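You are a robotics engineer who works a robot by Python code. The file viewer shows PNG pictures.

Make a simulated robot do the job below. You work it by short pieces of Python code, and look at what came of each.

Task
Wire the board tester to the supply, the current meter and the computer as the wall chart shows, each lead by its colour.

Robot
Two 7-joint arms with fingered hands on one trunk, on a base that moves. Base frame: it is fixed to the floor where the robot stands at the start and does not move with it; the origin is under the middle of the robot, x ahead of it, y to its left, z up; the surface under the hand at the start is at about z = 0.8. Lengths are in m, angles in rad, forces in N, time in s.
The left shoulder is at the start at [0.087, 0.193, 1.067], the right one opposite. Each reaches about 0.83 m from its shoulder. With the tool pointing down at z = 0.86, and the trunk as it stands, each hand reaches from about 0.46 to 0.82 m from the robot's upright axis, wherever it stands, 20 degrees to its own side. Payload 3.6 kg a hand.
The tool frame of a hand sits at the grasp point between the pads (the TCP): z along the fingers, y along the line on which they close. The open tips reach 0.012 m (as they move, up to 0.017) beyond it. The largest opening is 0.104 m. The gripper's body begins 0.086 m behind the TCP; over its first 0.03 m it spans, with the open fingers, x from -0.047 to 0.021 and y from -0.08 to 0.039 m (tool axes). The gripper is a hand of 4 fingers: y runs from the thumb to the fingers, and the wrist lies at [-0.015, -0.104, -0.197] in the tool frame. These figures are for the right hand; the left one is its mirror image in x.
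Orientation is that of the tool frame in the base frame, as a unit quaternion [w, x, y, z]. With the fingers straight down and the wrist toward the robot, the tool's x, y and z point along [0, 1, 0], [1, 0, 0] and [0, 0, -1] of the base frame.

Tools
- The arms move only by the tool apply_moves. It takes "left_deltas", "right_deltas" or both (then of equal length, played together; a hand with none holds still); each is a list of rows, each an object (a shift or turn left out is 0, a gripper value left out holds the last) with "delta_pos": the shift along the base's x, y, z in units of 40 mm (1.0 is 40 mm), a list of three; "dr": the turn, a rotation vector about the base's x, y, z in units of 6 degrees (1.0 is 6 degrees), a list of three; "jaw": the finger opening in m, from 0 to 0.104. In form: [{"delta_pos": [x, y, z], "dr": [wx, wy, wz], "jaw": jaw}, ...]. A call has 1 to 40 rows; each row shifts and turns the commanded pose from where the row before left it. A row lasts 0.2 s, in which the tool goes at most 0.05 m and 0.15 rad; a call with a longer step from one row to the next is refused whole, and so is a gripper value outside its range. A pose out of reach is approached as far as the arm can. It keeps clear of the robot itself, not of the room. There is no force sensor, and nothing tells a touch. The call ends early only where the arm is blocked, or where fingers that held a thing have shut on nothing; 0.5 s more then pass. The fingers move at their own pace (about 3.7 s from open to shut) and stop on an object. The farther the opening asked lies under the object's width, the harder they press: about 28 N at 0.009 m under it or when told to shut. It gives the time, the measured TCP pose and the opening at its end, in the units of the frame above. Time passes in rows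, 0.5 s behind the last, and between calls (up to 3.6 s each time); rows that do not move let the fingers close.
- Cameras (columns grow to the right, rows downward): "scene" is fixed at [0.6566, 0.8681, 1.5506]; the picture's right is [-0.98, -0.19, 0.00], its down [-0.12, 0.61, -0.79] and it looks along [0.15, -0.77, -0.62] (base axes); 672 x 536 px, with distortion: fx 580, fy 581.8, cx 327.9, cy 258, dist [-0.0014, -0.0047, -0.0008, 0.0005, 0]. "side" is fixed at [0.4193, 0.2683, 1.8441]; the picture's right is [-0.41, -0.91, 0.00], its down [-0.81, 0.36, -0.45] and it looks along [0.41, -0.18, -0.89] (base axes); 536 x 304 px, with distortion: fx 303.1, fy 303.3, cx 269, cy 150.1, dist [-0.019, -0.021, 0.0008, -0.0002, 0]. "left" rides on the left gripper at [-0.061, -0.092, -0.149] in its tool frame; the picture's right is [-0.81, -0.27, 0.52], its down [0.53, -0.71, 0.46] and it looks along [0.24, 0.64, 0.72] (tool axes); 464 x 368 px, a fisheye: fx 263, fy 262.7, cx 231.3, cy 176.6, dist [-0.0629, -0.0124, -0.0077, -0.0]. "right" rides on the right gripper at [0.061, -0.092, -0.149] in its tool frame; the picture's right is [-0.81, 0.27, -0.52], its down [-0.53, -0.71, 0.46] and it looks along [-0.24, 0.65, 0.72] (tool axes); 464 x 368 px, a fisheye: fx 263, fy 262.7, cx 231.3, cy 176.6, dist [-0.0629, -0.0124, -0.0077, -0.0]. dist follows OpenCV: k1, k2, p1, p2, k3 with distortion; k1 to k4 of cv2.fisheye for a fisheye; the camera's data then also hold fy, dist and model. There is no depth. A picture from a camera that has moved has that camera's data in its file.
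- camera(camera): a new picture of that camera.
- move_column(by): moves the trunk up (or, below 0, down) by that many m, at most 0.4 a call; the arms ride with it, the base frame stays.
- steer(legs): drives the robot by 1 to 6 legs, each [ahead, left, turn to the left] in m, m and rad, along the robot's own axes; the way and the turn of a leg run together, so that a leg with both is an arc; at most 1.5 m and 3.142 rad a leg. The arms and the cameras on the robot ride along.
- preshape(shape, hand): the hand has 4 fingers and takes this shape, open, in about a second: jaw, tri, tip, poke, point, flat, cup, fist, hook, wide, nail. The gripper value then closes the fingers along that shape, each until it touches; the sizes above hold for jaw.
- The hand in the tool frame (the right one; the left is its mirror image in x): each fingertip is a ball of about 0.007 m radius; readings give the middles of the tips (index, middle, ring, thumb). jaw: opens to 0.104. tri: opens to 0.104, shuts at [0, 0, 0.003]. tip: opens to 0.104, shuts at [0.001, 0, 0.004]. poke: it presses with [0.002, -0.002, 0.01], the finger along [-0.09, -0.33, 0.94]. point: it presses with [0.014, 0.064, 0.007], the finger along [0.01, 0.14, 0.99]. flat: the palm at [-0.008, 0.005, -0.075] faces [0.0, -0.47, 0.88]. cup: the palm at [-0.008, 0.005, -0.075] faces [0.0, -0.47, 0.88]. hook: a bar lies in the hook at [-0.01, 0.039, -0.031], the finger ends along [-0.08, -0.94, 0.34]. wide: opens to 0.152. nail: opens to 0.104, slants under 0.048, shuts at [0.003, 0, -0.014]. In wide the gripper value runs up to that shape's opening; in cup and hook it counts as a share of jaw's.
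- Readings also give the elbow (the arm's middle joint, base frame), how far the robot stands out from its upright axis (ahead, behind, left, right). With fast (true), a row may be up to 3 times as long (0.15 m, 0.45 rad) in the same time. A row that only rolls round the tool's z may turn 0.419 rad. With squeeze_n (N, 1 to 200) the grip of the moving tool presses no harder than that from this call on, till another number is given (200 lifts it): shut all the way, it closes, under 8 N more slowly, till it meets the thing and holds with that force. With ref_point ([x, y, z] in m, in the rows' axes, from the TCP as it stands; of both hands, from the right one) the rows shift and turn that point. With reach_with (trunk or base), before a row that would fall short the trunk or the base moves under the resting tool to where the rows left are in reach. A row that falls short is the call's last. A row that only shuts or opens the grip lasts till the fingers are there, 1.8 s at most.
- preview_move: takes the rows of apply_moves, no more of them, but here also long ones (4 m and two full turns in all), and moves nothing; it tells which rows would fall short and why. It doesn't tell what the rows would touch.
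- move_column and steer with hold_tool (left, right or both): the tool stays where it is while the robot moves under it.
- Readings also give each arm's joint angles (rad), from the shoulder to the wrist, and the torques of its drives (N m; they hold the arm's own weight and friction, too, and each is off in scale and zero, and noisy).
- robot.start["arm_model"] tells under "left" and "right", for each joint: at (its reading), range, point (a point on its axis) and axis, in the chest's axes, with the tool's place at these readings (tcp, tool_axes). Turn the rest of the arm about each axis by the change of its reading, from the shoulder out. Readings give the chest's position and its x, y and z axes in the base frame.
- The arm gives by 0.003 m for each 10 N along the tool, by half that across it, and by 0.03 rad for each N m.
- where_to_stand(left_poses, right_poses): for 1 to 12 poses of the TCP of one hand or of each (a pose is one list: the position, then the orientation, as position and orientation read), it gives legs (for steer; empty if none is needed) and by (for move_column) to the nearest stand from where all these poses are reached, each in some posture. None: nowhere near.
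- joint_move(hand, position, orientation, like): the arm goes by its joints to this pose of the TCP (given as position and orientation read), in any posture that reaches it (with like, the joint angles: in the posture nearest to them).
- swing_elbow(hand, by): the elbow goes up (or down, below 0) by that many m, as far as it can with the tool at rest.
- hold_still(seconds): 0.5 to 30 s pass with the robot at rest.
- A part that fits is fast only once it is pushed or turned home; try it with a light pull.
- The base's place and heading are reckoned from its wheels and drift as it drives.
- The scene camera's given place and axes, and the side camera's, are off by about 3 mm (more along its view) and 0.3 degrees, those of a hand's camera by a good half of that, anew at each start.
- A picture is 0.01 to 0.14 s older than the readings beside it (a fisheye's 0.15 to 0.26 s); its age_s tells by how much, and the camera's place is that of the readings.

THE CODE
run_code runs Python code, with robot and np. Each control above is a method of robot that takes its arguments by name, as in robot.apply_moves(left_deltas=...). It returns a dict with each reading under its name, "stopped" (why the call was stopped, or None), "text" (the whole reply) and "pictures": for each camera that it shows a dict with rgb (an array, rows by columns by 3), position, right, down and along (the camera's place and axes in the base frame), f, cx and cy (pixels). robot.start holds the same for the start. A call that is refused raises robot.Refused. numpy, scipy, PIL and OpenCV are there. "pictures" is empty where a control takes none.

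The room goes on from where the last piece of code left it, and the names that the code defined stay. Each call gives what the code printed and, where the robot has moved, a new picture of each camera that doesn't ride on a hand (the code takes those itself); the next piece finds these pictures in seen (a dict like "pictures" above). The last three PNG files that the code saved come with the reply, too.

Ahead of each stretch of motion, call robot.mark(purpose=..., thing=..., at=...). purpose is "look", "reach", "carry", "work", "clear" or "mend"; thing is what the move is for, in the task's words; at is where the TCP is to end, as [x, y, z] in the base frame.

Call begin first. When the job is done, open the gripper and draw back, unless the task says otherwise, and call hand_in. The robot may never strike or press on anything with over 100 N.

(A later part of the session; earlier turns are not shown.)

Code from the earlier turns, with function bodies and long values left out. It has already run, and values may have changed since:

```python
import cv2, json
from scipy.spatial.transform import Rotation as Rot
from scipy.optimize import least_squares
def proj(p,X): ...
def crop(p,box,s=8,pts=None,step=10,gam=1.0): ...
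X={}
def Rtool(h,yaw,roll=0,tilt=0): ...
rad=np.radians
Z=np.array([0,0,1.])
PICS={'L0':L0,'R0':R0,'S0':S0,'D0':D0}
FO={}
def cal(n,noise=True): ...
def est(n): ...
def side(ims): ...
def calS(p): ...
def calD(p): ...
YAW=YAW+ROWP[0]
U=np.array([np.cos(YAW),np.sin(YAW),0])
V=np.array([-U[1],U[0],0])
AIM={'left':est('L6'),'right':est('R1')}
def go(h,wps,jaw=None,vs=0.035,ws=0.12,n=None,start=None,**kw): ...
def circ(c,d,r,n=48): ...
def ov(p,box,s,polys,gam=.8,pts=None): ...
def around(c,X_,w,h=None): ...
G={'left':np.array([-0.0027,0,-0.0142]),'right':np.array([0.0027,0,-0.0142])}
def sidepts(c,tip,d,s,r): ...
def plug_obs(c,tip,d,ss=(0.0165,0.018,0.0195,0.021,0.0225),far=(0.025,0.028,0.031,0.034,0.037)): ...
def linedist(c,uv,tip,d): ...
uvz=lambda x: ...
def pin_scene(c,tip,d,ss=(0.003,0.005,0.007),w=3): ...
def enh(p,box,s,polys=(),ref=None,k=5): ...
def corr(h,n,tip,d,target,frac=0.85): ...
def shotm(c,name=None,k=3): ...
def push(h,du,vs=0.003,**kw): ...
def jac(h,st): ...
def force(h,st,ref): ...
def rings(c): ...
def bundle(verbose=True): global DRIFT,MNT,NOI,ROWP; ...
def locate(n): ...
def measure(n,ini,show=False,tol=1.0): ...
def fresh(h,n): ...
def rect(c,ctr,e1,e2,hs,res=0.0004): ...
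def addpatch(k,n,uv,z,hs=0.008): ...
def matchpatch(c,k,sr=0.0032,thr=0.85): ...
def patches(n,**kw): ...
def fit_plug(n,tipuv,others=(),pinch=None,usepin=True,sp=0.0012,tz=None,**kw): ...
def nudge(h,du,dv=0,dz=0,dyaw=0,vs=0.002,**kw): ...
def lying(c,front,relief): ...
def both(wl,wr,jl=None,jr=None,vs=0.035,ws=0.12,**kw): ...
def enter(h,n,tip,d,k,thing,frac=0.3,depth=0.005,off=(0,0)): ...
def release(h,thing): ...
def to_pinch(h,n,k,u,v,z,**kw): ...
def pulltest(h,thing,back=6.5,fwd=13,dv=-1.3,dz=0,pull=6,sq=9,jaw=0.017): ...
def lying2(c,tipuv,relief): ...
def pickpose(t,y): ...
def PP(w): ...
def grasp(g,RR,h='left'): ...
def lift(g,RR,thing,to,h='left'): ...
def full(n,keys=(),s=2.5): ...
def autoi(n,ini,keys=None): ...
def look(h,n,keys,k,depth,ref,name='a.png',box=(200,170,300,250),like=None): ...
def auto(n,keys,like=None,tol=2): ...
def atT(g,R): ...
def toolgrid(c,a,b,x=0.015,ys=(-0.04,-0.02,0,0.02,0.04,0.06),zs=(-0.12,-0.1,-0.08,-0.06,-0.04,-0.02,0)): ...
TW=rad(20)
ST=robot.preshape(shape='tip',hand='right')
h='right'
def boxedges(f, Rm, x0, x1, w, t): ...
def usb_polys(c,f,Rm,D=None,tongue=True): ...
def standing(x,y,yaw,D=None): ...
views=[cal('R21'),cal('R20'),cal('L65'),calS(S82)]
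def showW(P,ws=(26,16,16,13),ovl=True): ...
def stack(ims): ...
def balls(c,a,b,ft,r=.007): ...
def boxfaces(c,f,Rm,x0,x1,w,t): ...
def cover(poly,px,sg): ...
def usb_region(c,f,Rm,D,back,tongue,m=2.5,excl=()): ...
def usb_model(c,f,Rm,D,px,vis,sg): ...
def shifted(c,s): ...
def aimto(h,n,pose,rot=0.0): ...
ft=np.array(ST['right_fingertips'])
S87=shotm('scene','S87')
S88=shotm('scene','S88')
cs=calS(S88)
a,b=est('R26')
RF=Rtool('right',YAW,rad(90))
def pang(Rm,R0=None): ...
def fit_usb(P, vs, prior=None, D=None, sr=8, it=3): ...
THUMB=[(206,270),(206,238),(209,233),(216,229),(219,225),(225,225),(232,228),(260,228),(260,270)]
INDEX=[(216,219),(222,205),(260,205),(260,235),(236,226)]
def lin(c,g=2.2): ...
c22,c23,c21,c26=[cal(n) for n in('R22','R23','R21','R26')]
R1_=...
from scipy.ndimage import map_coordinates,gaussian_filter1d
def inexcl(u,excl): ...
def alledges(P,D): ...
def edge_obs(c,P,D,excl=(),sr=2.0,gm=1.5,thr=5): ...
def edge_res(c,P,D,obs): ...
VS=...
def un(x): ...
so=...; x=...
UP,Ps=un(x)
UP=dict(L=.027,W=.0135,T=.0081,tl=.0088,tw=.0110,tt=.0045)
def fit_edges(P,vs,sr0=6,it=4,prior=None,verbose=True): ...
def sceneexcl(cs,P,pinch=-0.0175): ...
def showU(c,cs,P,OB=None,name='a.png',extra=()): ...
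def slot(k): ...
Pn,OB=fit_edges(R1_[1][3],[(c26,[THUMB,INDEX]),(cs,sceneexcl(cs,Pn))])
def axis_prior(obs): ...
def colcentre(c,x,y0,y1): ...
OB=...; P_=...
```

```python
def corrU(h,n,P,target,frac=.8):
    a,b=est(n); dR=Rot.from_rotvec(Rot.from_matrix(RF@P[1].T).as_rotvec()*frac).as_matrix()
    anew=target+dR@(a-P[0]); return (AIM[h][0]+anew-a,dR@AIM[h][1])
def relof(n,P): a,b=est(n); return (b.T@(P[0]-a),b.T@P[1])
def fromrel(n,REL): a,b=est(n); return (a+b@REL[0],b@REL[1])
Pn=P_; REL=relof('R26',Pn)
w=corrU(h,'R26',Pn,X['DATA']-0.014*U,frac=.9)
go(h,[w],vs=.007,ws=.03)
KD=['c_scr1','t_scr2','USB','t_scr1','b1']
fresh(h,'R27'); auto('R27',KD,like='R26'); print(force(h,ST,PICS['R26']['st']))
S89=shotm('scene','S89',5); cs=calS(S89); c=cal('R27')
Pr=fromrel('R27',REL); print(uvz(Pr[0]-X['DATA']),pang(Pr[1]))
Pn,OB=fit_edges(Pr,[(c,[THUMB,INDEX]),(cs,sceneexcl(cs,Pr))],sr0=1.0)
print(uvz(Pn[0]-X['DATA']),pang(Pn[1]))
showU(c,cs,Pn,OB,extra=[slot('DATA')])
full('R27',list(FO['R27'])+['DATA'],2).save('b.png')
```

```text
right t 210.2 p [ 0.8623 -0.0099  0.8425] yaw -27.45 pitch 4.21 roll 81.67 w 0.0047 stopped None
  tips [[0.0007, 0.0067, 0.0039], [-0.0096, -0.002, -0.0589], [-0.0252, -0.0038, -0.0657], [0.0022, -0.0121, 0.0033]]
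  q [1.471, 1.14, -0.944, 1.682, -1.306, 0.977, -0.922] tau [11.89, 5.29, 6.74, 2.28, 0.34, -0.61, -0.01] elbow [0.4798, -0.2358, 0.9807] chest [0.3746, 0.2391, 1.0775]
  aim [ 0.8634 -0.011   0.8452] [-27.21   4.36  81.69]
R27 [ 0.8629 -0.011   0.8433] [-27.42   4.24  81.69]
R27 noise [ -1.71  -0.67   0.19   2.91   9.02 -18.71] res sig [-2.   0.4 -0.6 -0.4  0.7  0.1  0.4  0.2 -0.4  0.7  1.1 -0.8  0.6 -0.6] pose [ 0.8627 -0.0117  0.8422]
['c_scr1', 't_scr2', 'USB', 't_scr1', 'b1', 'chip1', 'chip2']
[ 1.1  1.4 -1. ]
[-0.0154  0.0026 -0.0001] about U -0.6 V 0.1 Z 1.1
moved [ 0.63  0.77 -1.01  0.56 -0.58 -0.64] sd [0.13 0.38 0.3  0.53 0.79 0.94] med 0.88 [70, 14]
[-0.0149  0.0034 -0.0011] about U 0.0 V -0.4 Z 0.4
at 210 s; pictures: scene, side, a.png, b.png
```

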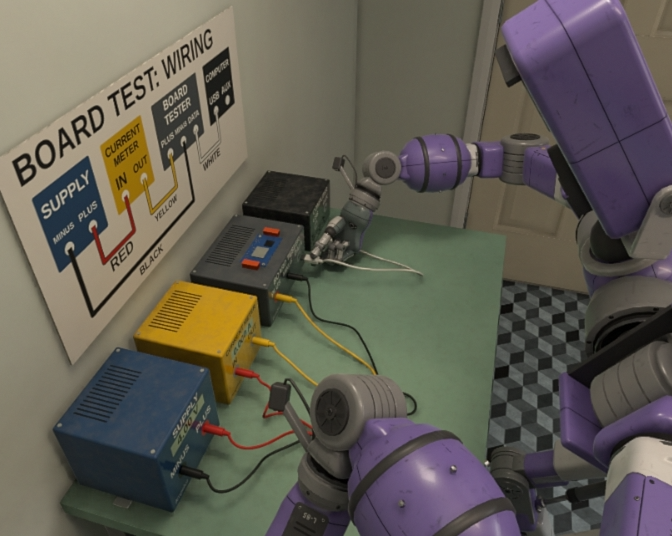

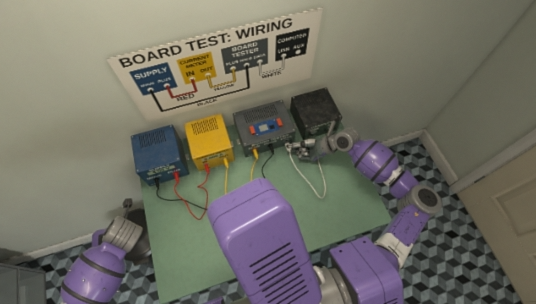

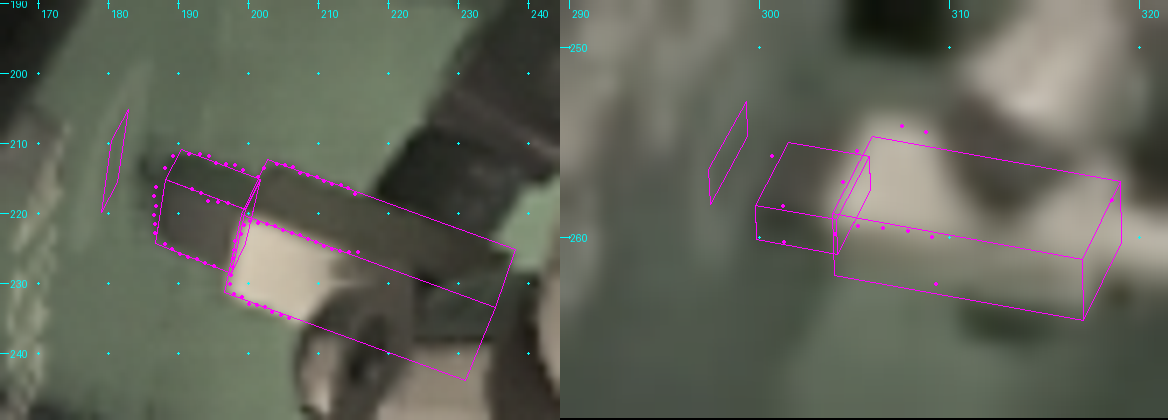

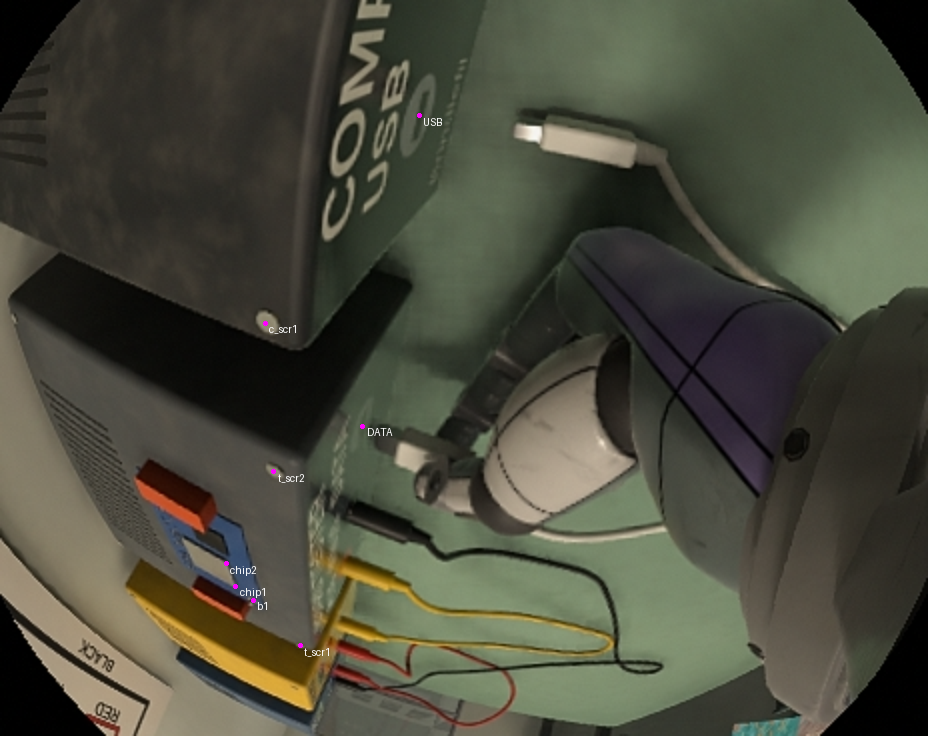

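```python
def seeU(n,like,k,keys,ref=None,sr0=1.0,tongue=True):
    global cs,Pn,REL,OB
    fresh(h,n); auto(n,keys,like=like)
    cs=calS(shotm('scene','S'+n,5)); c=cal(n)
    Pr=fromrel(n,REL); print('rigid',uvz(Pr[0]-X[k]),pang(Pr[1]),'F',force(h,ST,PICS[ref or like]['st']))
    Pn,OB=fit_edges(Pr,[(c,[THUMB,INDEX]+([] if tongue else [[(150,190),(200,200),(194,240),(150,240)]])),(cs,sceneexcl(cs,Pr))],sr0=sr0)
    print('fit  ',uvz(Pn[0]-X[k]),pang(Pn[1]),'tip',uvz(Pn[0]+UP['tl']*Pn[1][:,0]-X[k]))
    showU(c,cs,Pn,OB,extra=[slot(k)])
REL=relof('R27',Pn)
w=corrU(h,'R27',Pn,X['DATA']-0.0115*U+0.0004*V,frac=0)
go(h,[w],vs=.003)
seeU('R28','R27','DATA',KD)
```

```text
right t 211.3 p [ 0.8666 -0.014   0.8451] yaw -27.53 pitch 4.14 roll 81.65 w 0.0039 stopped None
  tips [[0.0007, 0.0067, 0.0039], [-0.0096, -0.002, -0.0589], [-0.0252, -0.0038, -0.0657], [0.0022, -0.0121, 0.0033]]
  q [1.48, 1.129, -0.942, 1.662, -1.302, 0.99, -0.929] tau [11.9, 6.08, 7.12, 2.27, 0.5, -0.66, -0.13] elbow [0.4801, -0.2368, 0.9792] chest [0.3747, 0.2392, 1.0775]
  aim [ 0.8665 -0.0143  0.8463] [-27.21   4.36  81.69]
R28 [ 0.8661 -0.015   0.8451] [-27.51   4.25  81.69]
R28 noise [-1.96 -1.44  1.92 -2.43  1.03 -5.99] res sig [-1.  -0.3 -0.2 -1.2  0.2  0.7 -1.3 -0.1  0.6  1.4  1.8  0.8 -0.1 -1.2] pose [ 0.8681 -0.0144  0.8435]
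['c_scr1', 't_scr2', 'USB', 't_scr1', 'b1', 'chip1', 'chip2']
rigid [-0.0092  0.001   0.0002] about U 0.5 V -0.2 Z -0.4 F [-1.3 -1.1  1.4]
moved [ 0.04  0.34  0.11 -0.72 -1.54 -1.68] sd [0.11 0.27 0.2  0.47 1.12 1.39] med 0.78 [73, 11]
fit   [-0.0092  0.0013  0.0003] about U -0.1 V -1.8 Z -2.1 tip [-0.0004  0.001   0.0006]
at 211 s; pictures: scene, side, a.png
```

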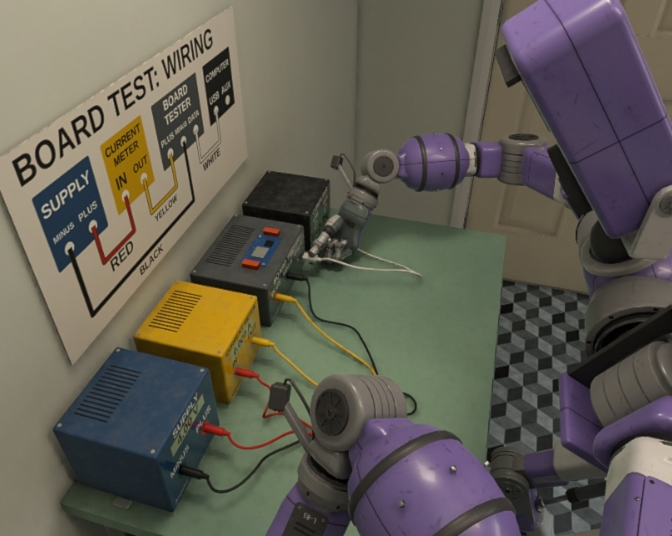

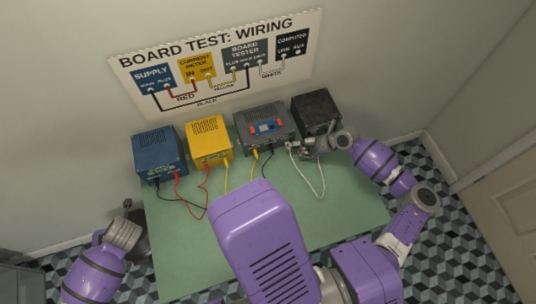

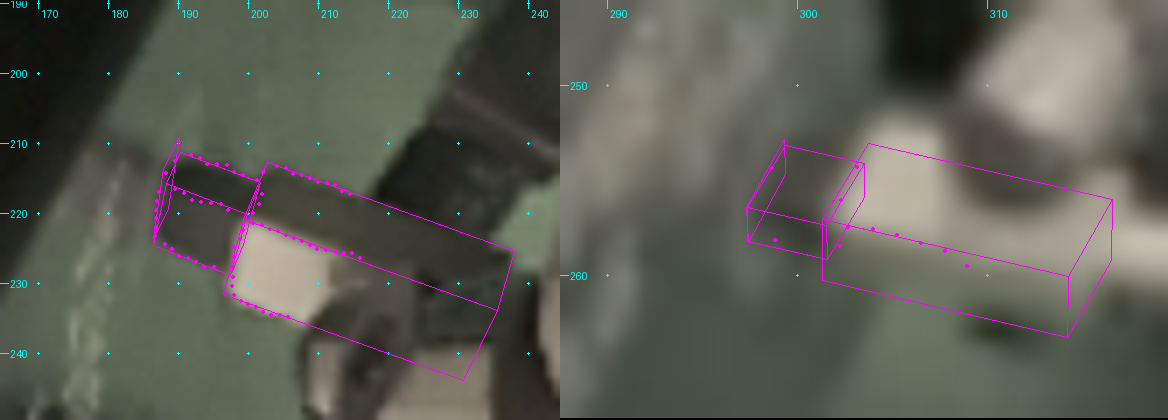

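```python
robot.mark(purpose='work',thing='white plug into the board tester DATA',at=(AIM[h][0]+0.009*U).tolist())
nudge(h,5.5,-0.9,-0.6,vs=.002)
seeU('R29','R28','DATA',KD,sr0=1.5,tongue=False)
```

```text
right t 212.5 p [ 0.8709 -0.0163  0.846 ] yaw -27.45 pitch 4.21 roll 81.67 w 0.0027 stopped None
  tips [[0.0049, 0.0064, 0.0039], [-0.0096, -0.002, -0.0589], [-0.0252, -0.0038, -0.0657], [-0.002, -0.0102, 0.0023]]
  q [1.491, 1.115, -0.939, 1.634, -1.3, 1.005, -0.941] tau [12.86, 5.32, 7.04, 1.64, 0.32, -0.53, -0.04] elbow [0.4873, -0.2345, 0.9794] chest [0.3746, 0.2391, 1.0775]
  aim [ 0.8719 -0.0157  0.8457] [-27.21   4.36  81.69]
R29 [ 0.8728 -0.0174  0.8475] [-27.53   4.27  81.68]
R29 noise [ 0.05 -2.11  2.85 -1.66  2.46 -6.61] res sig [-0.6 -0.5 -0.4 -1.1  0.4  0.9 -0.   0.4  0.8  0.5 -0.  -0.3] pose [ 0.873  -0.0171  0.8441]
['c_scr1', 't_scr2', 'USB', 'b1', 'chip1', 'chip2']
rigid [-0.0041 -0.0013  0.0008] about U 0.4 V -0.2 Z -0.4 F [ 1.1 -0.  -0.8]
moved [  0.71  -1.46   3.09  -4.4  -21.79   3.36] sd [0.26 0.29 0.27 0.83 1.33 1.67] med 0.48 [30, 14]
fit   [-0.0032 -0.0027  0.0039] about U -1.9 V -22.3 Z 3.1 tip [ 0.0049 -0.0021  0.0072]
at 213 s; pictures: scene, side, a.png
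```

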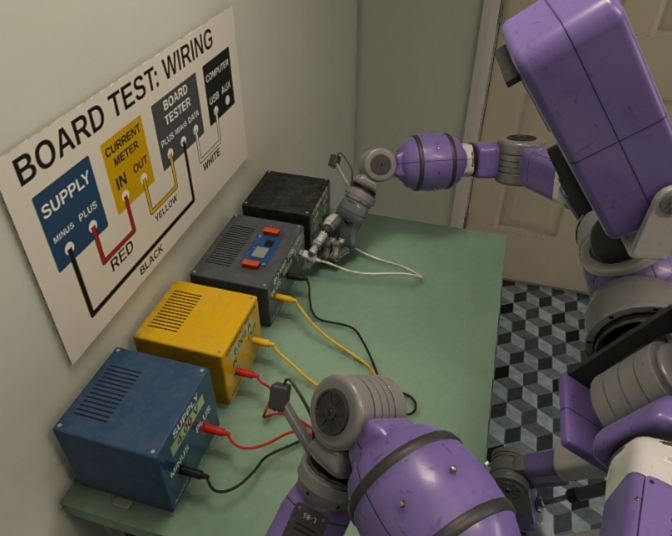

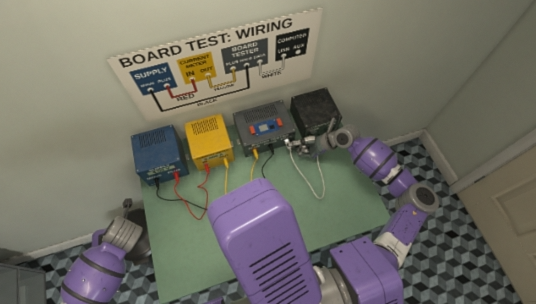

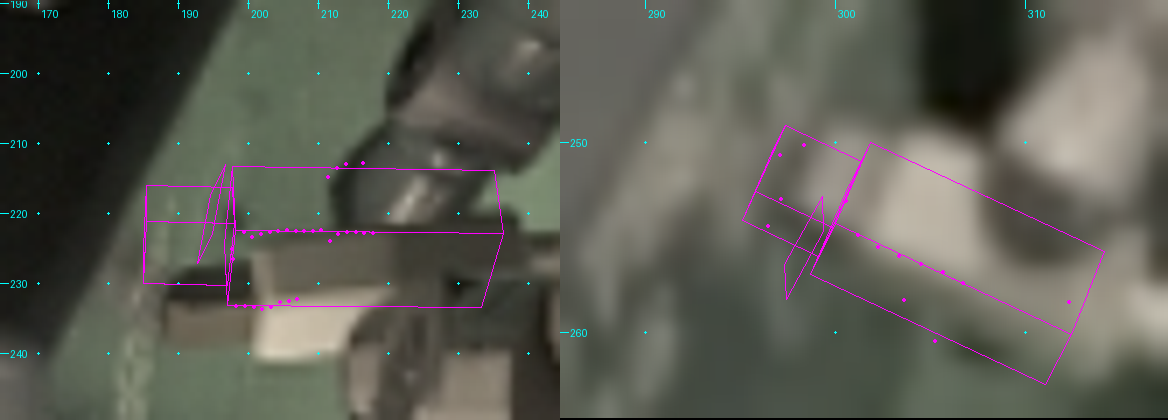

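```python
robot.mark(purpose='mend',thing='white plug tilted in the pinch before DATA',at=(AIM[h][0]-0.010*U).tolist())
nudge(h,-10,0,0,vs=.004,squeeze_n=7)
fresh(h,'R31'); auto('R31',KD,like='R27'); cs=calS(shotm('scene','SR31',5)); c=cal('R31')
Pr=fromrel('R31',REL); print('rigid',uvz(Pr[0]-X['DATA']),pang(Pr[1]))
showU(c,cs,Pr,None,extra=[slot('DATA')])
```

```text
right t 214.0 p [ 0.8624 -0.0152  0.8451] yaw -27.45 pitch 4.21 roll 81.67 w 0.0021 stopped None
  tips [[0.0007, 0.0072, 0.0047], [-0.0077, -0.0029, -0.0552], [-0.025, -0.0063, -0.063], [0.0012, -0.0121, 0.0034]]
  q [1.468, 1.145, -0.937, 1.677, -1.297, 0.984, -0.93] tau [12.08, 6.38, 6.93, 1.72, 0.38, -0.53, -0.06] elbow [0.477, -0.2389, 0.9841] chest [0.3747, 0.2392, 1.0775]
  aim [ 0.8619 -0.0147  0.8457] [-27.21   4.36  81.69]
R31 [ 0.8625 -0.0167  0.8459] [-27.52   4.33  81.59]
R31 noise [-0.68 -3.06  2.32 -1.9   1.55 -5.98] res sig [-0.7 -0.5 -0.3 -1.5  0.4  1.   0.   0.5  0.5  0.3  0.1  0. ] pose [ 0.8637 -0.0172  0.8426]
['c_scr1', 't_scr2', 'USB', 'b1', 'chip1', 'chip2']
rigid [-0.0133 -0.0023 -0.0007] about U 0.4 V -0.2 Z -0.4
at 214 s; pictures: scene, side, a.png
```

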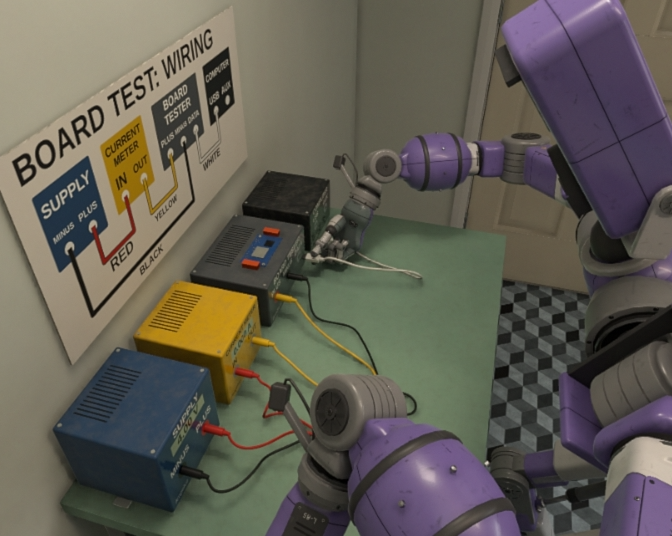

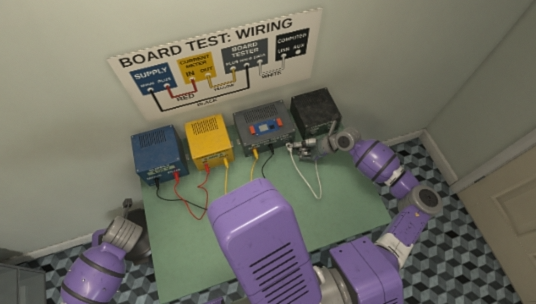

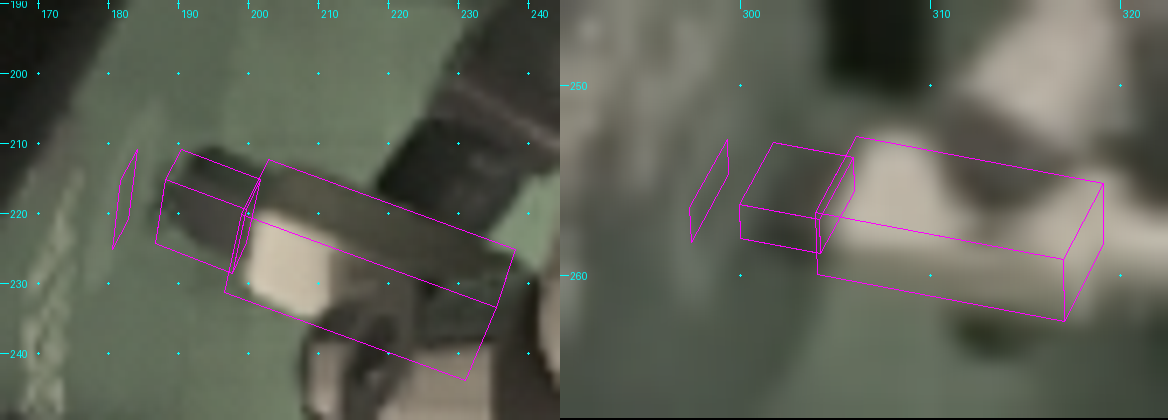

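```python
Pi=(Pr[0]-0.0016*U-0.0008*Z,Rot.from_rotvec(rad(4)*U+rad(3)*V).as_matrix()@Pr[1])
u=proj(cs,Pi[0]-0.034*Pi[1][:,0])[0]; rc=[colcentre(cs,int(round(u[0]))+k,int(u[1])-3,int(u[1])+4) for k in (-1,0,1)]; print(u,rc)
THUMB=[(206,270),(206,240),(210,233),(212,222),(225,225),(232,228),(260,232),(260,270)]
P_,OB=fit_edges(Pi,[(c,[THUMB,INDEX]),(cs,sceneexcl(cs,Pi,-.016))],prior=axis_prior([(cs,np.mean(rc,0)+[0,.1],(0,0,0),.0003)]))
a,b=est('R31'); ft=np.array(ST['right_fingertips'])
print(uvz(P_[0]-X['DATA']),pang(P_[1]),'pinch in plug',P_[1].T@(a+b@(ft[0]+ft[3])/2-P_[0]))
showU(c,cs,P_,OB,extra=[slot('DATA'),np.array([P_[0]-0.027*P_[1][:,0],P_[0]-0.037*P_[1][:,0]])])
side([crop(c,(175,200,245,245),10,gam=.55),crop(cs,(292,245,328,268),14,gam=.7)]).save('b.png')
```

```text
[322.2072 259.1497] [(321, np.float64(258.054435483871)), (322, np.float64(258.32026703183845)), (323, np.float64(258.55571165159364))]
moved [-0.15  1.4  -1.71 -2.87  4.85  3.94] sd [0.07 0.26 0.19 0.6  0.61 0.64] med 0.69 [58, 17]
[-0.0152 -0.0009 -0.0032] about U 0.9 V 7.5 Z 3.3 pinch in plug [-0.0164 -0.0023 -0.0023]
at 214 s; pictures: a.png, b.png
```

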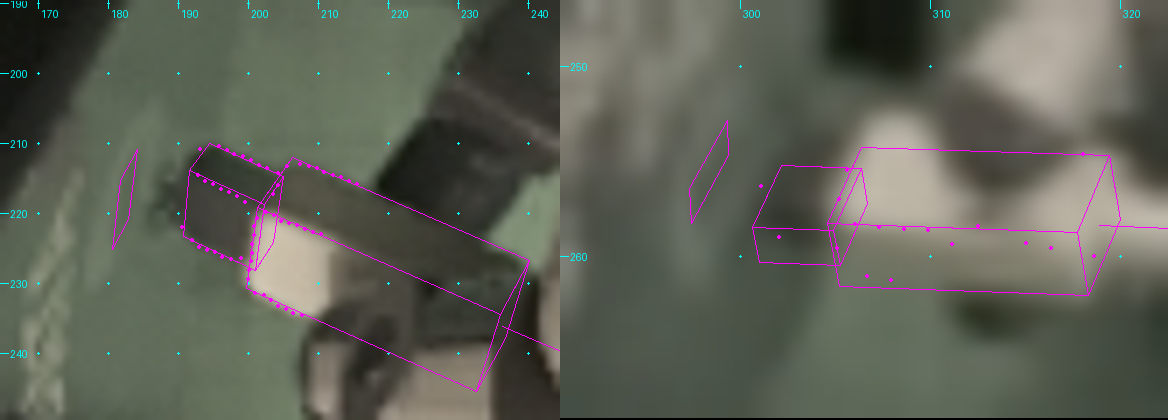

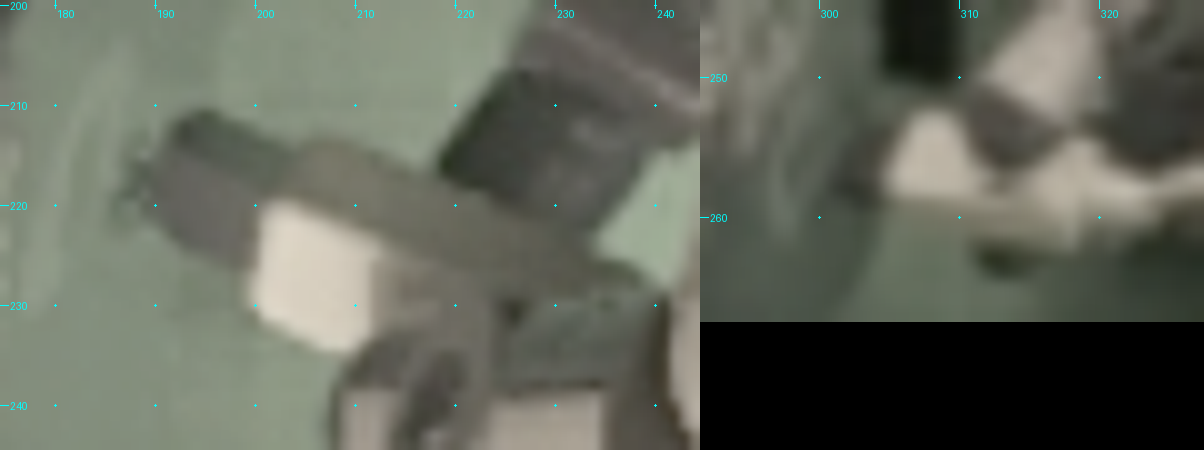

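```python
def edge_obs(c,P,D,excl=(),sr=2.0,gm=2.2,thr=3.5):
    I=255*(np.clip(np.asarray(c['rgb'],float),0,255)/255)**gm; out=[]; ss=np.arange(-sr-1.5,sr+1.51,.1)
    bh=cv2.convexHull(np.concatenate([proj(c,np.array(e[:2])) for e in alledges(P,D)[:12]]).astype(np.float32))
    for i,(a,b,n1,n2) in enumerate(alledges(P,D)):
        v=c['position']-(a+b)/2; v/=np.linalg.norm(v)
        if max(v@n1,v@n2)<0.3: continue
        if i>=12 and max((a-P[0])@P[1][:,0],(b-P[0])@P[1][:,0])<1e-4: continue
        ua,ub=proj(c,np.array([a,b])); L=np.linalg.norm(ub-ua)
        if L<3: continue
        t=(ub-ua)/L; n=np.array([-t[1],t[0]])
        for s in np.linspace(1.4,L-1.4,max(1,int((L-2.8)/1.0)+1)):
            u=ua+s*t
            if inexcl(u,excl) or (i>=12 and cv2.pointPolygonTest(bh,(float(u[0]),float(u[1])),True)>-1.5): continue
            q=u+ss[:,None]*n; pr=np.stack([map_coordinates(I[int(u[1])-10:int(u[1])+11,int(u[0])-10:int(u[0])+11,k],[q[:,1]-int(u[1])+10,q[:,0]-int(u[0])+10],order=3) for k in range(3)],1)
            dg=gaussian_filter1d(pr,4,axis=0,order=1)*10; g=np.linalg.norm(dg,axis=1); m=abs(ss)<=sr; j=np.argmax(g*m)
            if abs(ss[j])>sr-.15 or g[j]<thr: continue
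            lo,hi=pr[max(j-14,0)].sum(),pr[min(j+14,len(ss)-1)].sum()
            out.append((i,q[j],g[j],(hi-lo)/(hi+lo)))
    return out
BIAS=[0.,0.]
def edge_res(c,P,D,obs,bias=None):
    E=alledges(P,D); uv={i:proj(c,np.array(E[i][:2])) for i in {o[0] for o in obs}}; r=[]; be=(BIAS if bias is None else bias)[0 if c['model']=='fisheye' else 1]
    for i,q,g,sgn in obs:
        ua,ub=uv[i]; t=(ub-ua)/np.linalg.norm(ub-ua); r.append(((q-ua)@[-t[1],t[0]]+be*sgn)/np.hypot(.17,2.5/g))
    return np.array(r)
def sceneexcl(cs,P,pinch=-0.0175):
    f,Rm=P; up=-Rm[:,1]; E=[]
    for q,r in [(f+pinch*Rm[:,0]+0.010*up,4.3),(f+pinch*Rm[:,0]-0.012*up,3.3),(f-0.033*Rm[:,0],3.2)]:
        u=proj(cs,q)[0]; E.append((u[0],u[1],r))
    return E
TH0=[(206,270),(206,238),(209,233),(212,222),(225,225),(232,228),(260,228),(260,270)]
held=[('R25',calS(S87)),('R26',calS(S88)),('R27',calS(S89)),('R28',calS(PICS['SR28'])),('R31',cs)]
P0s=[fromrel(n,REL) for n,_ in held[:4]]+[(P_[0]-0.0008*V+0.0008*Z,Rot.from_rotvec(-rad(2)*V-rad(2)*Z).as_matrix()@P_[1])]
P0s[0]=(P0s[0][0]-0.0012*P0s[0][1][:,0]+0.0008*V,P0s[0][1])
P0s=[(p_,R_@Rot.from_rotvec([rad(-4),0,0]).as_matrix()) for p_,R_ in P0s]
ns=len(VS)
def un(x):
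    D=dict(L=x[0]*1e-3,W=x[1]*1e-3,T=x[2]*1e-3,tl=x[3]*1e-3,tw=x[4]*1e-3,tt=x[5]*1e-3); o=8+3*ns
    return D,[standing(x[8+3*i]*1e-3,x[9+3*i]*1e-3,x[10+3*i],D) for i in range(ns)],[(P[0]+x[o+6*i:o+6*i+3]*1e-3,Rot.from_rotvec(np.radians(x[o+6*i+3:o+6*i+6])).as_matrix()@P[1]) for i,P in enumerate(P0s)]
x=np.r_[26.8,14.2,7.7,8.8,11,4.4,0,0,np.ravel([v[2] for v in VS]),np.zeros(30)]
def allviews(x):
    D,Ps,Ph=un(x); L=[(v[0],P,v[1]) for v,P in zip(VS,Ps)]
    for (n,cs_),P in zip(held,Ph):
        L+=[(CN[n],P,[TH0,INDEX])]+[(cs_,P,sceneexcl(cs_,P) if n!='R25' else [(339,248,6.5),(339,243,5)])]
    return D,L
CN={n:cal(n) for n,_ in held}
for it in range(4):
    D,L=allviews(x); OBs=[edge_obs(c_,P,D,ex,sr=1.7 if c_['model']=='fisheye' else 1.4) for c_,P,ex in L]
    def f(x):
        D,L=allviews(x); return np.concatenate([edge_res(c_,P,D,o,x[6:8]) for (c_,P,ex),o in zip(L,OBs)]+[x[6:8]/.3,x[-30:]/5])
    so=least_squares(f,x,loss='cauchy',f_scale=1.5,max_nfev=12); x=so.x
print(x[:8].round(2),np.median(abs(so.fun))); D,Ps,Ph=un(x)
for (n,_),P in zip(held,Ph):
    a,b=est(n); ft=np.array(PICS[n]['st']['right_fingertips']); print(n,uvz(P[0]-X['DATA']),pang(P[1]),'| hand',pang(b,Rtool(h,YAW,rad(90),TW)),'in-hand',np.degrees(Rot.from_matrix((b@Rot.from_rotvec([0,-TW,0]).as_matrix()).T@P[1]).as_rotvec()).round(1),'pinch in plug',P[1].T@(a+b@(ft[0]+ft[3])/2-P[0]))
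UP=D; BIAS=x[6:8]
showU(c,cs,Ph[4],OBs[-2:],extra=[slot('DATA')]); showU(CN['R28'],held[3][1],Ph[3],OBs[-4:-2],extra=[slot('DATA')],name='b.png')
```

```text
[27.16 13.91  7.99  9.51 11.64  4.56 -0.04  0.03] 0.7391606265705166
R25 [-0.0421 -0.0675 -0.0201] about U -90.1 V -15.0 Z 14.8 | hand about U -93.0 V -14.1 Z 12.7 in-hand [ 2.8 -0.2 -2. ] pinch in plug [-0.0166 -0.0007 -0.0013]
R26 [-0.031  -0.0002  0.0044] about U -5.9 V -0.7 Z 0.5 | hand about U -12.1 V -0.2 Z 0.0 in-hand [ 6.2 -0.4 -0.5] pinch in plug [-0.0169 -0.0022 -0.0031]
R27 [-0.0153  0.003  -0.0008] about U -2.2 V -0.1 Z 0.2 | hand about U -9.6 V -1.4 Z -1.4 in-hand [ 7.5 -1.6  1.2] pinch in plug [-0.017  -0.0019 -0.0023]
R28 [-0.0097  0.0009  0.0006] about U -2.7 V -1.1 Z -1.7 | hand about U -9.2 V -1.1 Z -2.2 in-hand [ 6.5 -0.5  0.2] pinch in plug [-0.0169 -0.002  -0.003 ]
R31 [-0.0152 -0.0017 -0.0027] about U -2.1 V 5.7 Z 2.4 | hand about U -9.3 V -1.2 Z -2.2 in-hand [ 7.2 -5.1  6.6] pinch in plug [-0.0162 -0.0022 -0.002 ]
at 214 s; pictures: a.png, b.png
```

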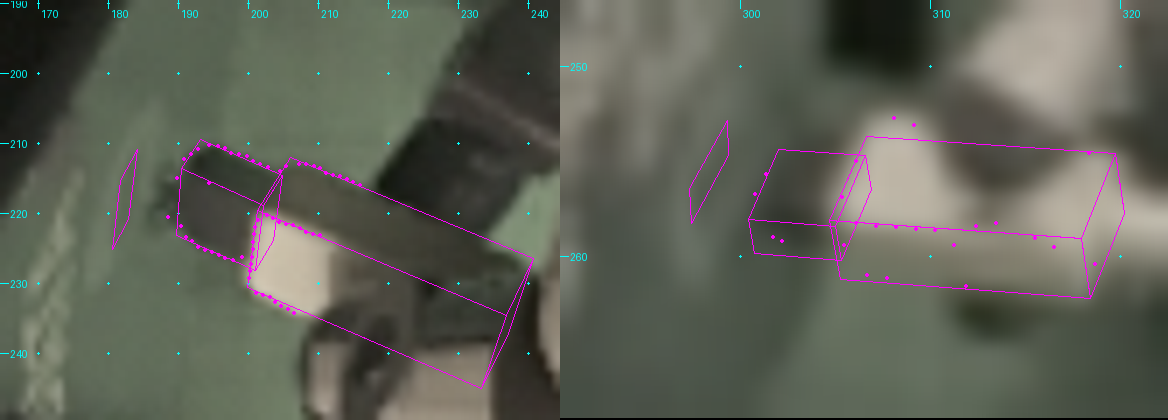

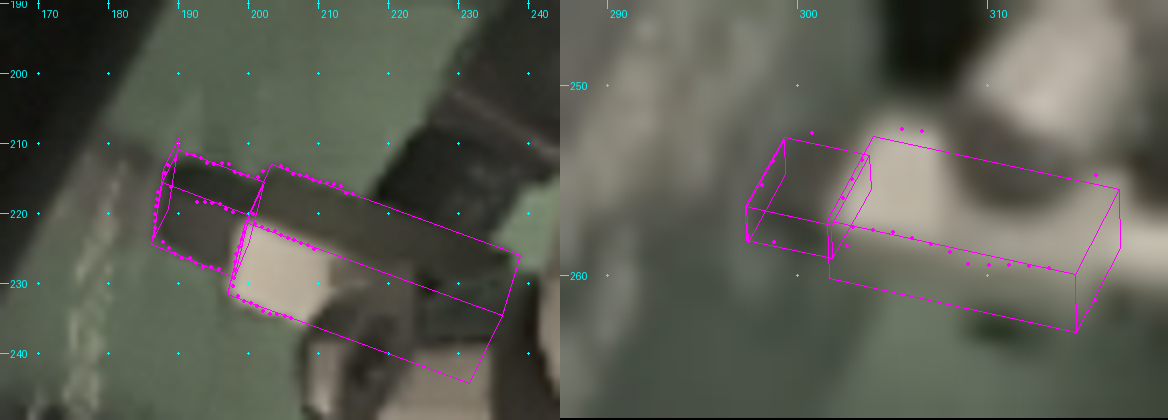

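```python
BIAS=[0.,0.]; UP.update(tl=.0092,L=.027)
def silh(c,P,obs):
    E=alledges(P,UP); out=[]
    for o in obs:
        a,b,n1,n2=E[o[0]]; v=c['position']-(a+b)/2; v/=np.linalg.norm(v)
        if min(v@n1,v@n2)<0.3: out.append(o)
    return out
def fit_edges(P,vs,sr0=6,it=4,prior=None,verbose=True):
    x=np.zeros(6); un=lambda x:(P[0]+x[:3]*1e-3,P[1]@Rot.from_rotvec(np.radians(x[3:])).as_matrix())
    for i in range(it):
        OB=[silh(c_,un(x),edge_obs(c_,un(x),UP,ex,sr=(2.5 if i==0 else 1.5) if c_['model']=='fisheye' else (1.5 if i==0 else 1.2),thr=2.5)) for c_,ex in vs]
        def f(x): return np.concatenate([edge_res(v[0],un(x),UP,o)*(0.6 if v[0]['model']=='fisheye' else 1) for v,o in zip(vs,OB)]+[x[:3]/3,x[3:]/sr0]+([prior(*un(x))] if prior else []))
        so=least_squares(f,x,loss='soft_l1',f_scale=1.5); x=so.x
    if verbose: print('moved',x.round(2),'sd',np.sqrt(np.diag(np.linalg.inv(so.jac.T@so.jac))).round(2),'med',np.median(abs(so.fun)).round(2),[len(o) for o in OB])
    return un(x),OB
def inhand(n,P):
    a,b=est(n); return 'in-hand %s TCP in plug %s'%(np.degrees(Rot.from_matrix((b@Rot.from_rotvec([0,-TW,0]).as_matrix()).T@P[1]).as_rotvec()).round(1),P[1].T@(a+b@G[h]-P[0]))
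Pg=standing(.851,-.0754,12.4)
P24,_=fit_edges(Pg,[(cal('R24'),[TH0,INDEX])],sr0=np.array([1,.3,3]),prior=lambda f,R:np.array([(f[2]-Pg[0][2])/.0001])); print('R24',inhand('R24',P24))
def relief(cs,P):
    u=proj(cs,P[0]-0.034*P[1][:,0])[0]; return np.mean([colcentre(cs,int(round(u[0]))+k,int(round(u[1]))-3,int(round(u[1]))+3) for k in (-1,0,1)],0)+[0,.25]
PH={}
for (n,cs_),P in list(zip(held,Ph))[1:]:
    a,b=est(n); v=P[0]-CN[n]['position']; v/=np.linalg.norm(v)
    Pi=(P[0]-0.0017*v,P[1]@Rot.from_rotvec([rad(-2.5),0,0]).as_matrix())
    P,OB=fit_edges(Pi,[(CN[n],[TH0,INDEX]),(cs_,sceneexcl(cs_,Pi))],sr0=np.array([1.5,4,4]),prior=axis_prior([(cs_,relief(cs_,Pi),(0,0,0),.0004)]+([(CN[n],(237,226.6),(0,UP['T']/2,-UP['W']/2),.0002)] if n=='R31' else [])))
    print(n,uvz(P[0]-X['DATA']),'tip',uvz(P[0]+UP['tl']*P[1][:,0]-X['DATA']),pang(P[1]),inhand(n,P)); PH[n]=P
showU(c,cs,P,OB,extra=[slot('DATA'),circ(X['DATA'],U,.0106)])
c_=held[1][1]; side([ov(c_,around(c_,X['DATA'],8),30,[proj(c_,slot('DATA')),proj(c_,circ(X['DATA'],U,.0106))],gam=.6),crop(c_,tuple(int(round(v)) for v in around(c_,X['DATA'],8)),30,gam=.6)]).save('b.png')
```

```text
moved [-1.28  0.95  0.01  0.09 -0.07 -0.49] sd [0.07 0.1  0.1  0.71 0.3  0.84] med 0.34 [59]
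R24 in-hand [ 3.8 -0.7 -1.1] TCP in plug [-0.0183  0.0004 -0.0024]
moved [ 0.02  0.68 -0.6   2.51 -1.43  1.28] sd [0.08 0.17 0.15 0.73 0.67 0.58] med 0.53 [61, 12]
R26 [-0.0311 -0.0008  0.0049] tip [-0.0219 -0.0005  0.0048] about U -5.9 V 0.7 Z 1.8 in-hand [ 6.2 -1.9  0.7] TCP in plug [-0.0182  0.0003 -0.0017]
moved [ 0.22  0.62 -0.52  2.55  0.35 -0.38] sd [0.08 0.2  0.16 0.77 0.66 0.56] med 0.53 [62, 14]
R27 [-0.0153  0.0023 -0.0003] tip [-0.0061  0.0023 -0.0002] about U -2.1 V -0.5 Z -0.2 in-hand [ 7.5 -1.2  0.9] TCP in plug [-0.0183  0.0003 -0.0015]
moved [ 0.02  0.26 -0.21  1.92 -1.14  0.3 ] sd [0.08 0.19 0.15 0.74 0.66 0.57] med 0.5 [64, 12]
R28 [-0.0099 -0.0002  0.0014] tip [-0.0007 -0.0003  0.0015] about U -3.2 V -0.7 Z -0.6 in-hand [ 5.9 -1.6  0.4] TCP in plug [-0.0181  0.0006 -0.0012]
moved [ 0.05 -0.06  0.08  2.06  3.52 -0.34] sd [0.09 0.25 0.2  0.8  0.69 0.55] med 0.63 [59, 13]
R31 [-0.0153 -0.0031 -0.0015] tip [-0.0062 -0.0032 -0.0024] about U -2.7 V 5.2 Z -1.1 in-hand [ 6.5 -1.6  6.4] TCP in plug [-0.0168  0.0003 -0.0019]
at 214 s; pictures: a.png, b.png
```

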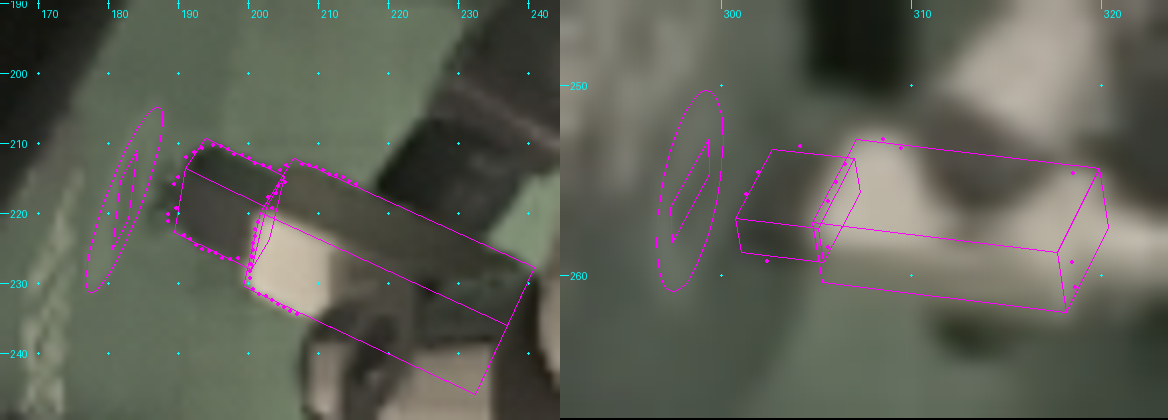

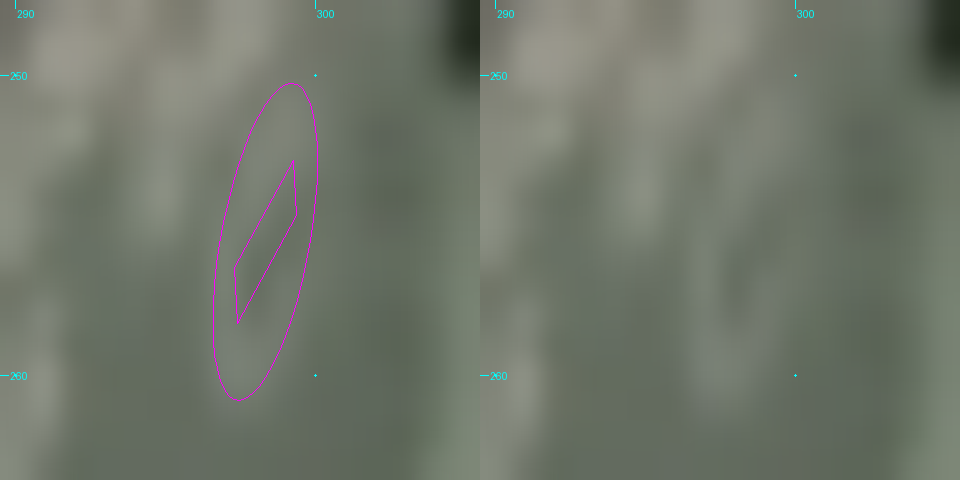

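```python
def tipof(P): return P[0]+UP['tl']*P[1][:,0]
def moveU(n,P,k,tgt,rot=(0,0,0),**kw):
    a,b=est(n); dR=Rot.from_rotvec(np.radians(rot[0]*U+rot[1]*V+rot[2]*Z)).as_matrix()
    t=X[k]+(tgt[0]*U+tgt[1]*V+tgt[2]*Z)*1e-3; anew=t+dR@(a-tipof(P))
    go(h,[(AIM[h][0]+anew-a,dR@AIM[h][1])],**kw)
def seeU(n,like,k,keys,ref=None,tongue=True,take=True):
    global cs,Pn,REL,OB,c
    if take: fresh(h,n); shotm('scene','S'+n,5)
    auto(n,keys,like=like); cs=calS(PICS['S'+n]); c=cal(n)
    Pr=fromrel(n,REL); print('rigid tip',uvz(tipof(Pr)-X[k]),pang(Pr[1]),'F',force(h,ST,PICS[ref or like]['st']))
    ex=[TH0,INDEX]; exs=sceneexcl(cs,Pr,-.0168)
    if not tongue:
        u=proj(c,Pr[0]+0.007*Pr[1][:,0])[0]; ex.append((u[0]-2,u[1]-1,9.5)); u=proj(cs,tipof(Pr))[0]; exs.append((u[0],u[1],4))
    Pn,OB=fit_edges(Pr,[(c,ex),(cs,exs)],sr0=np.array([1,2,3]),prior=axis_prior([(cs,relief(cs,Pr),(0,0,0),.0004)]))
    print('fit tip  ',uvz(tipof(Pn)-X[k]),pang(Pn[1]),inhand(n,Pn))
    showU(c,cs,Pn,OB,extra=[slot(k)])
Pn=PH['R31']; REL=relof('R31',Pn)
robot.mark(purpose='carry',thing='white lead plug to the board tester DATA',at=(AIM[h][0]+0.004*U).tolist())
moveU('R31',Pn,'DATA',(-2.5,0.2,-0.6),rot=(3,-3.2,1),vs=.003,ws=.03)
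seeU('R32','R31','DATA',KD)
```

```text
right t 215.1 p [ 0.8639 -0.0123  0.8453] yaw -26.56 pitch 5.98 roll 85.49 w 0.0021 stopped None
  tips [[0.0007, 0.0072, 0.0047], [-0.0086, -0.0032, -0.0537], [-0.0254, -0.0061, -0.0614], [0.0012, -0.0121, 0.0034]]
  q [1.421, 1.138, -0.908, 1.655, -1.236, 0.934, -1.037] tau [11.81, 5.89, 6.77, 1.87, 0.37, -0.58, -0.06] elbow [0.4769, -0.2337, 0.9744] chest [0.3747, 0.2391, 1.0775]
  aim [ 0.8659 -0.0122  0.8457] [-26.57   6.23  85.68]
R32 [ 0.8647 -0.015   0.8454] [-26.6    6.14  85.44]
R32 noise [-1.39 -0.49  2.39  3.26  4.32 -2.64] res sig [-1.5  0.3 -0.1 -0.4  0.4  0.3 -0.7  0.1  1.3 -0.1  0.6 -0.5] pose [ 0.8659 -0.014   0.8431]
['c_scr1', 't_scr2', 'USB', 'b1', 'chip1', 'chip2']
rigid tip [-0.0044  0.0008 -0.0002] about U -0.1 V 2.3 Z 0.1 F [ 0.7  1.  -0.6]
moved [ 0.11  0.47  0.91  0.18 -1.71 -1.91] sd [0.07 0.22 0.15 0.64 0.63 0.58] med 0.34 [57, 9]
fit tip   [-0.0043  0.0015  0.001 ] about U 0.1 V 0.4 Z 1.8 in-hand [ 6.8 -3.2  4.4] TCP in plug [-0.0169  0.0007 -0.0018]
at 215 s; pictures: scene, side, a.png
```

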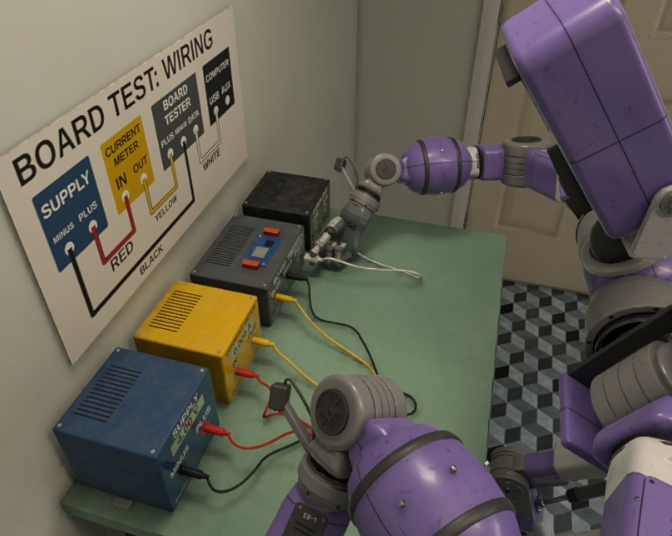

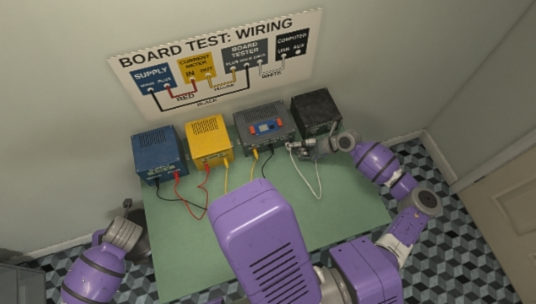

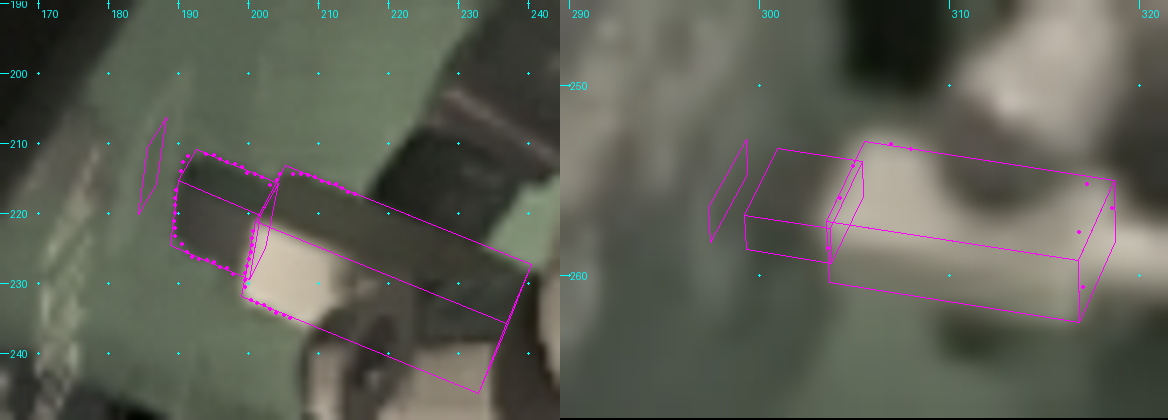

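```python
REL=relof('R32',Pn)
moveU('R32',Pn,'DATA',(-1.6,0.2,-0.7),vs=.003)
seeU('R33','R32','DATA',KD)
```

```text
right t 215.8 p [ 0.8685 -0.0146  0.8437] yaw -26.73 pitch 6.01 roll 85.42 w 0.0021 stopped None
  tips [[0.0007, 0.0072, 0.0047], [-0.0086, -0.0032, -0.0537], [-0.0254, -0.0061, -0.0614], [0.0012, -0.0121, 0.0034]]
  q [1.424, 1.129, -0.908, 1.635, -1.234, 0.941, -1.047] tau [11.44, 5.74, 7.17, 1.92, 0.52, -0.46, -0.08] elbow [0.4734, -0.2377, 0.9719] chest [0.3747, 0.2392, 1.0775]
  aim [ 0.8684 -0.0137  0.844 ] [-26.57   6.23  85.68]
R33 [ 0.8686 -0.0162  0.8436] [-26.62   6.18  85.4 ]
R33 noise [-0.14 -0.99  2.04 -2.41  2.21 -5.06] res sig [-0.7 -0.5 -0.3 -1.2  0.5  1.   0.4  0.5  0.5  0.3 -0.3 -0. ] pose [ 0.8687 -0.0153  0.8417]
['c_scr1', 't_scr2', 'USB', 'b1', 'chip1', 'chip2']
rigid tip [-0.0014  0.0005 -0.0003] about U 0.3 V 0.2 Z 1.9 F [-0.9 -0.2  0.8]
moved [-0.03 -0.41  0.34 -0.3   0.24 -1.1 ] sd [0.08 0.25 0.18 0.64 0.64 0.59] med 0.51 [56, 13]
fit tip   [-0.0014  0.0001  0.0002] about U 0.1 V -0.9 Z 1.7 in-hand [ 6.5 -2.9  3.3] TCP in plug [-0.0169  0.0007 -0.0015]
at 216 s; pictures: scene, side, a.png
```

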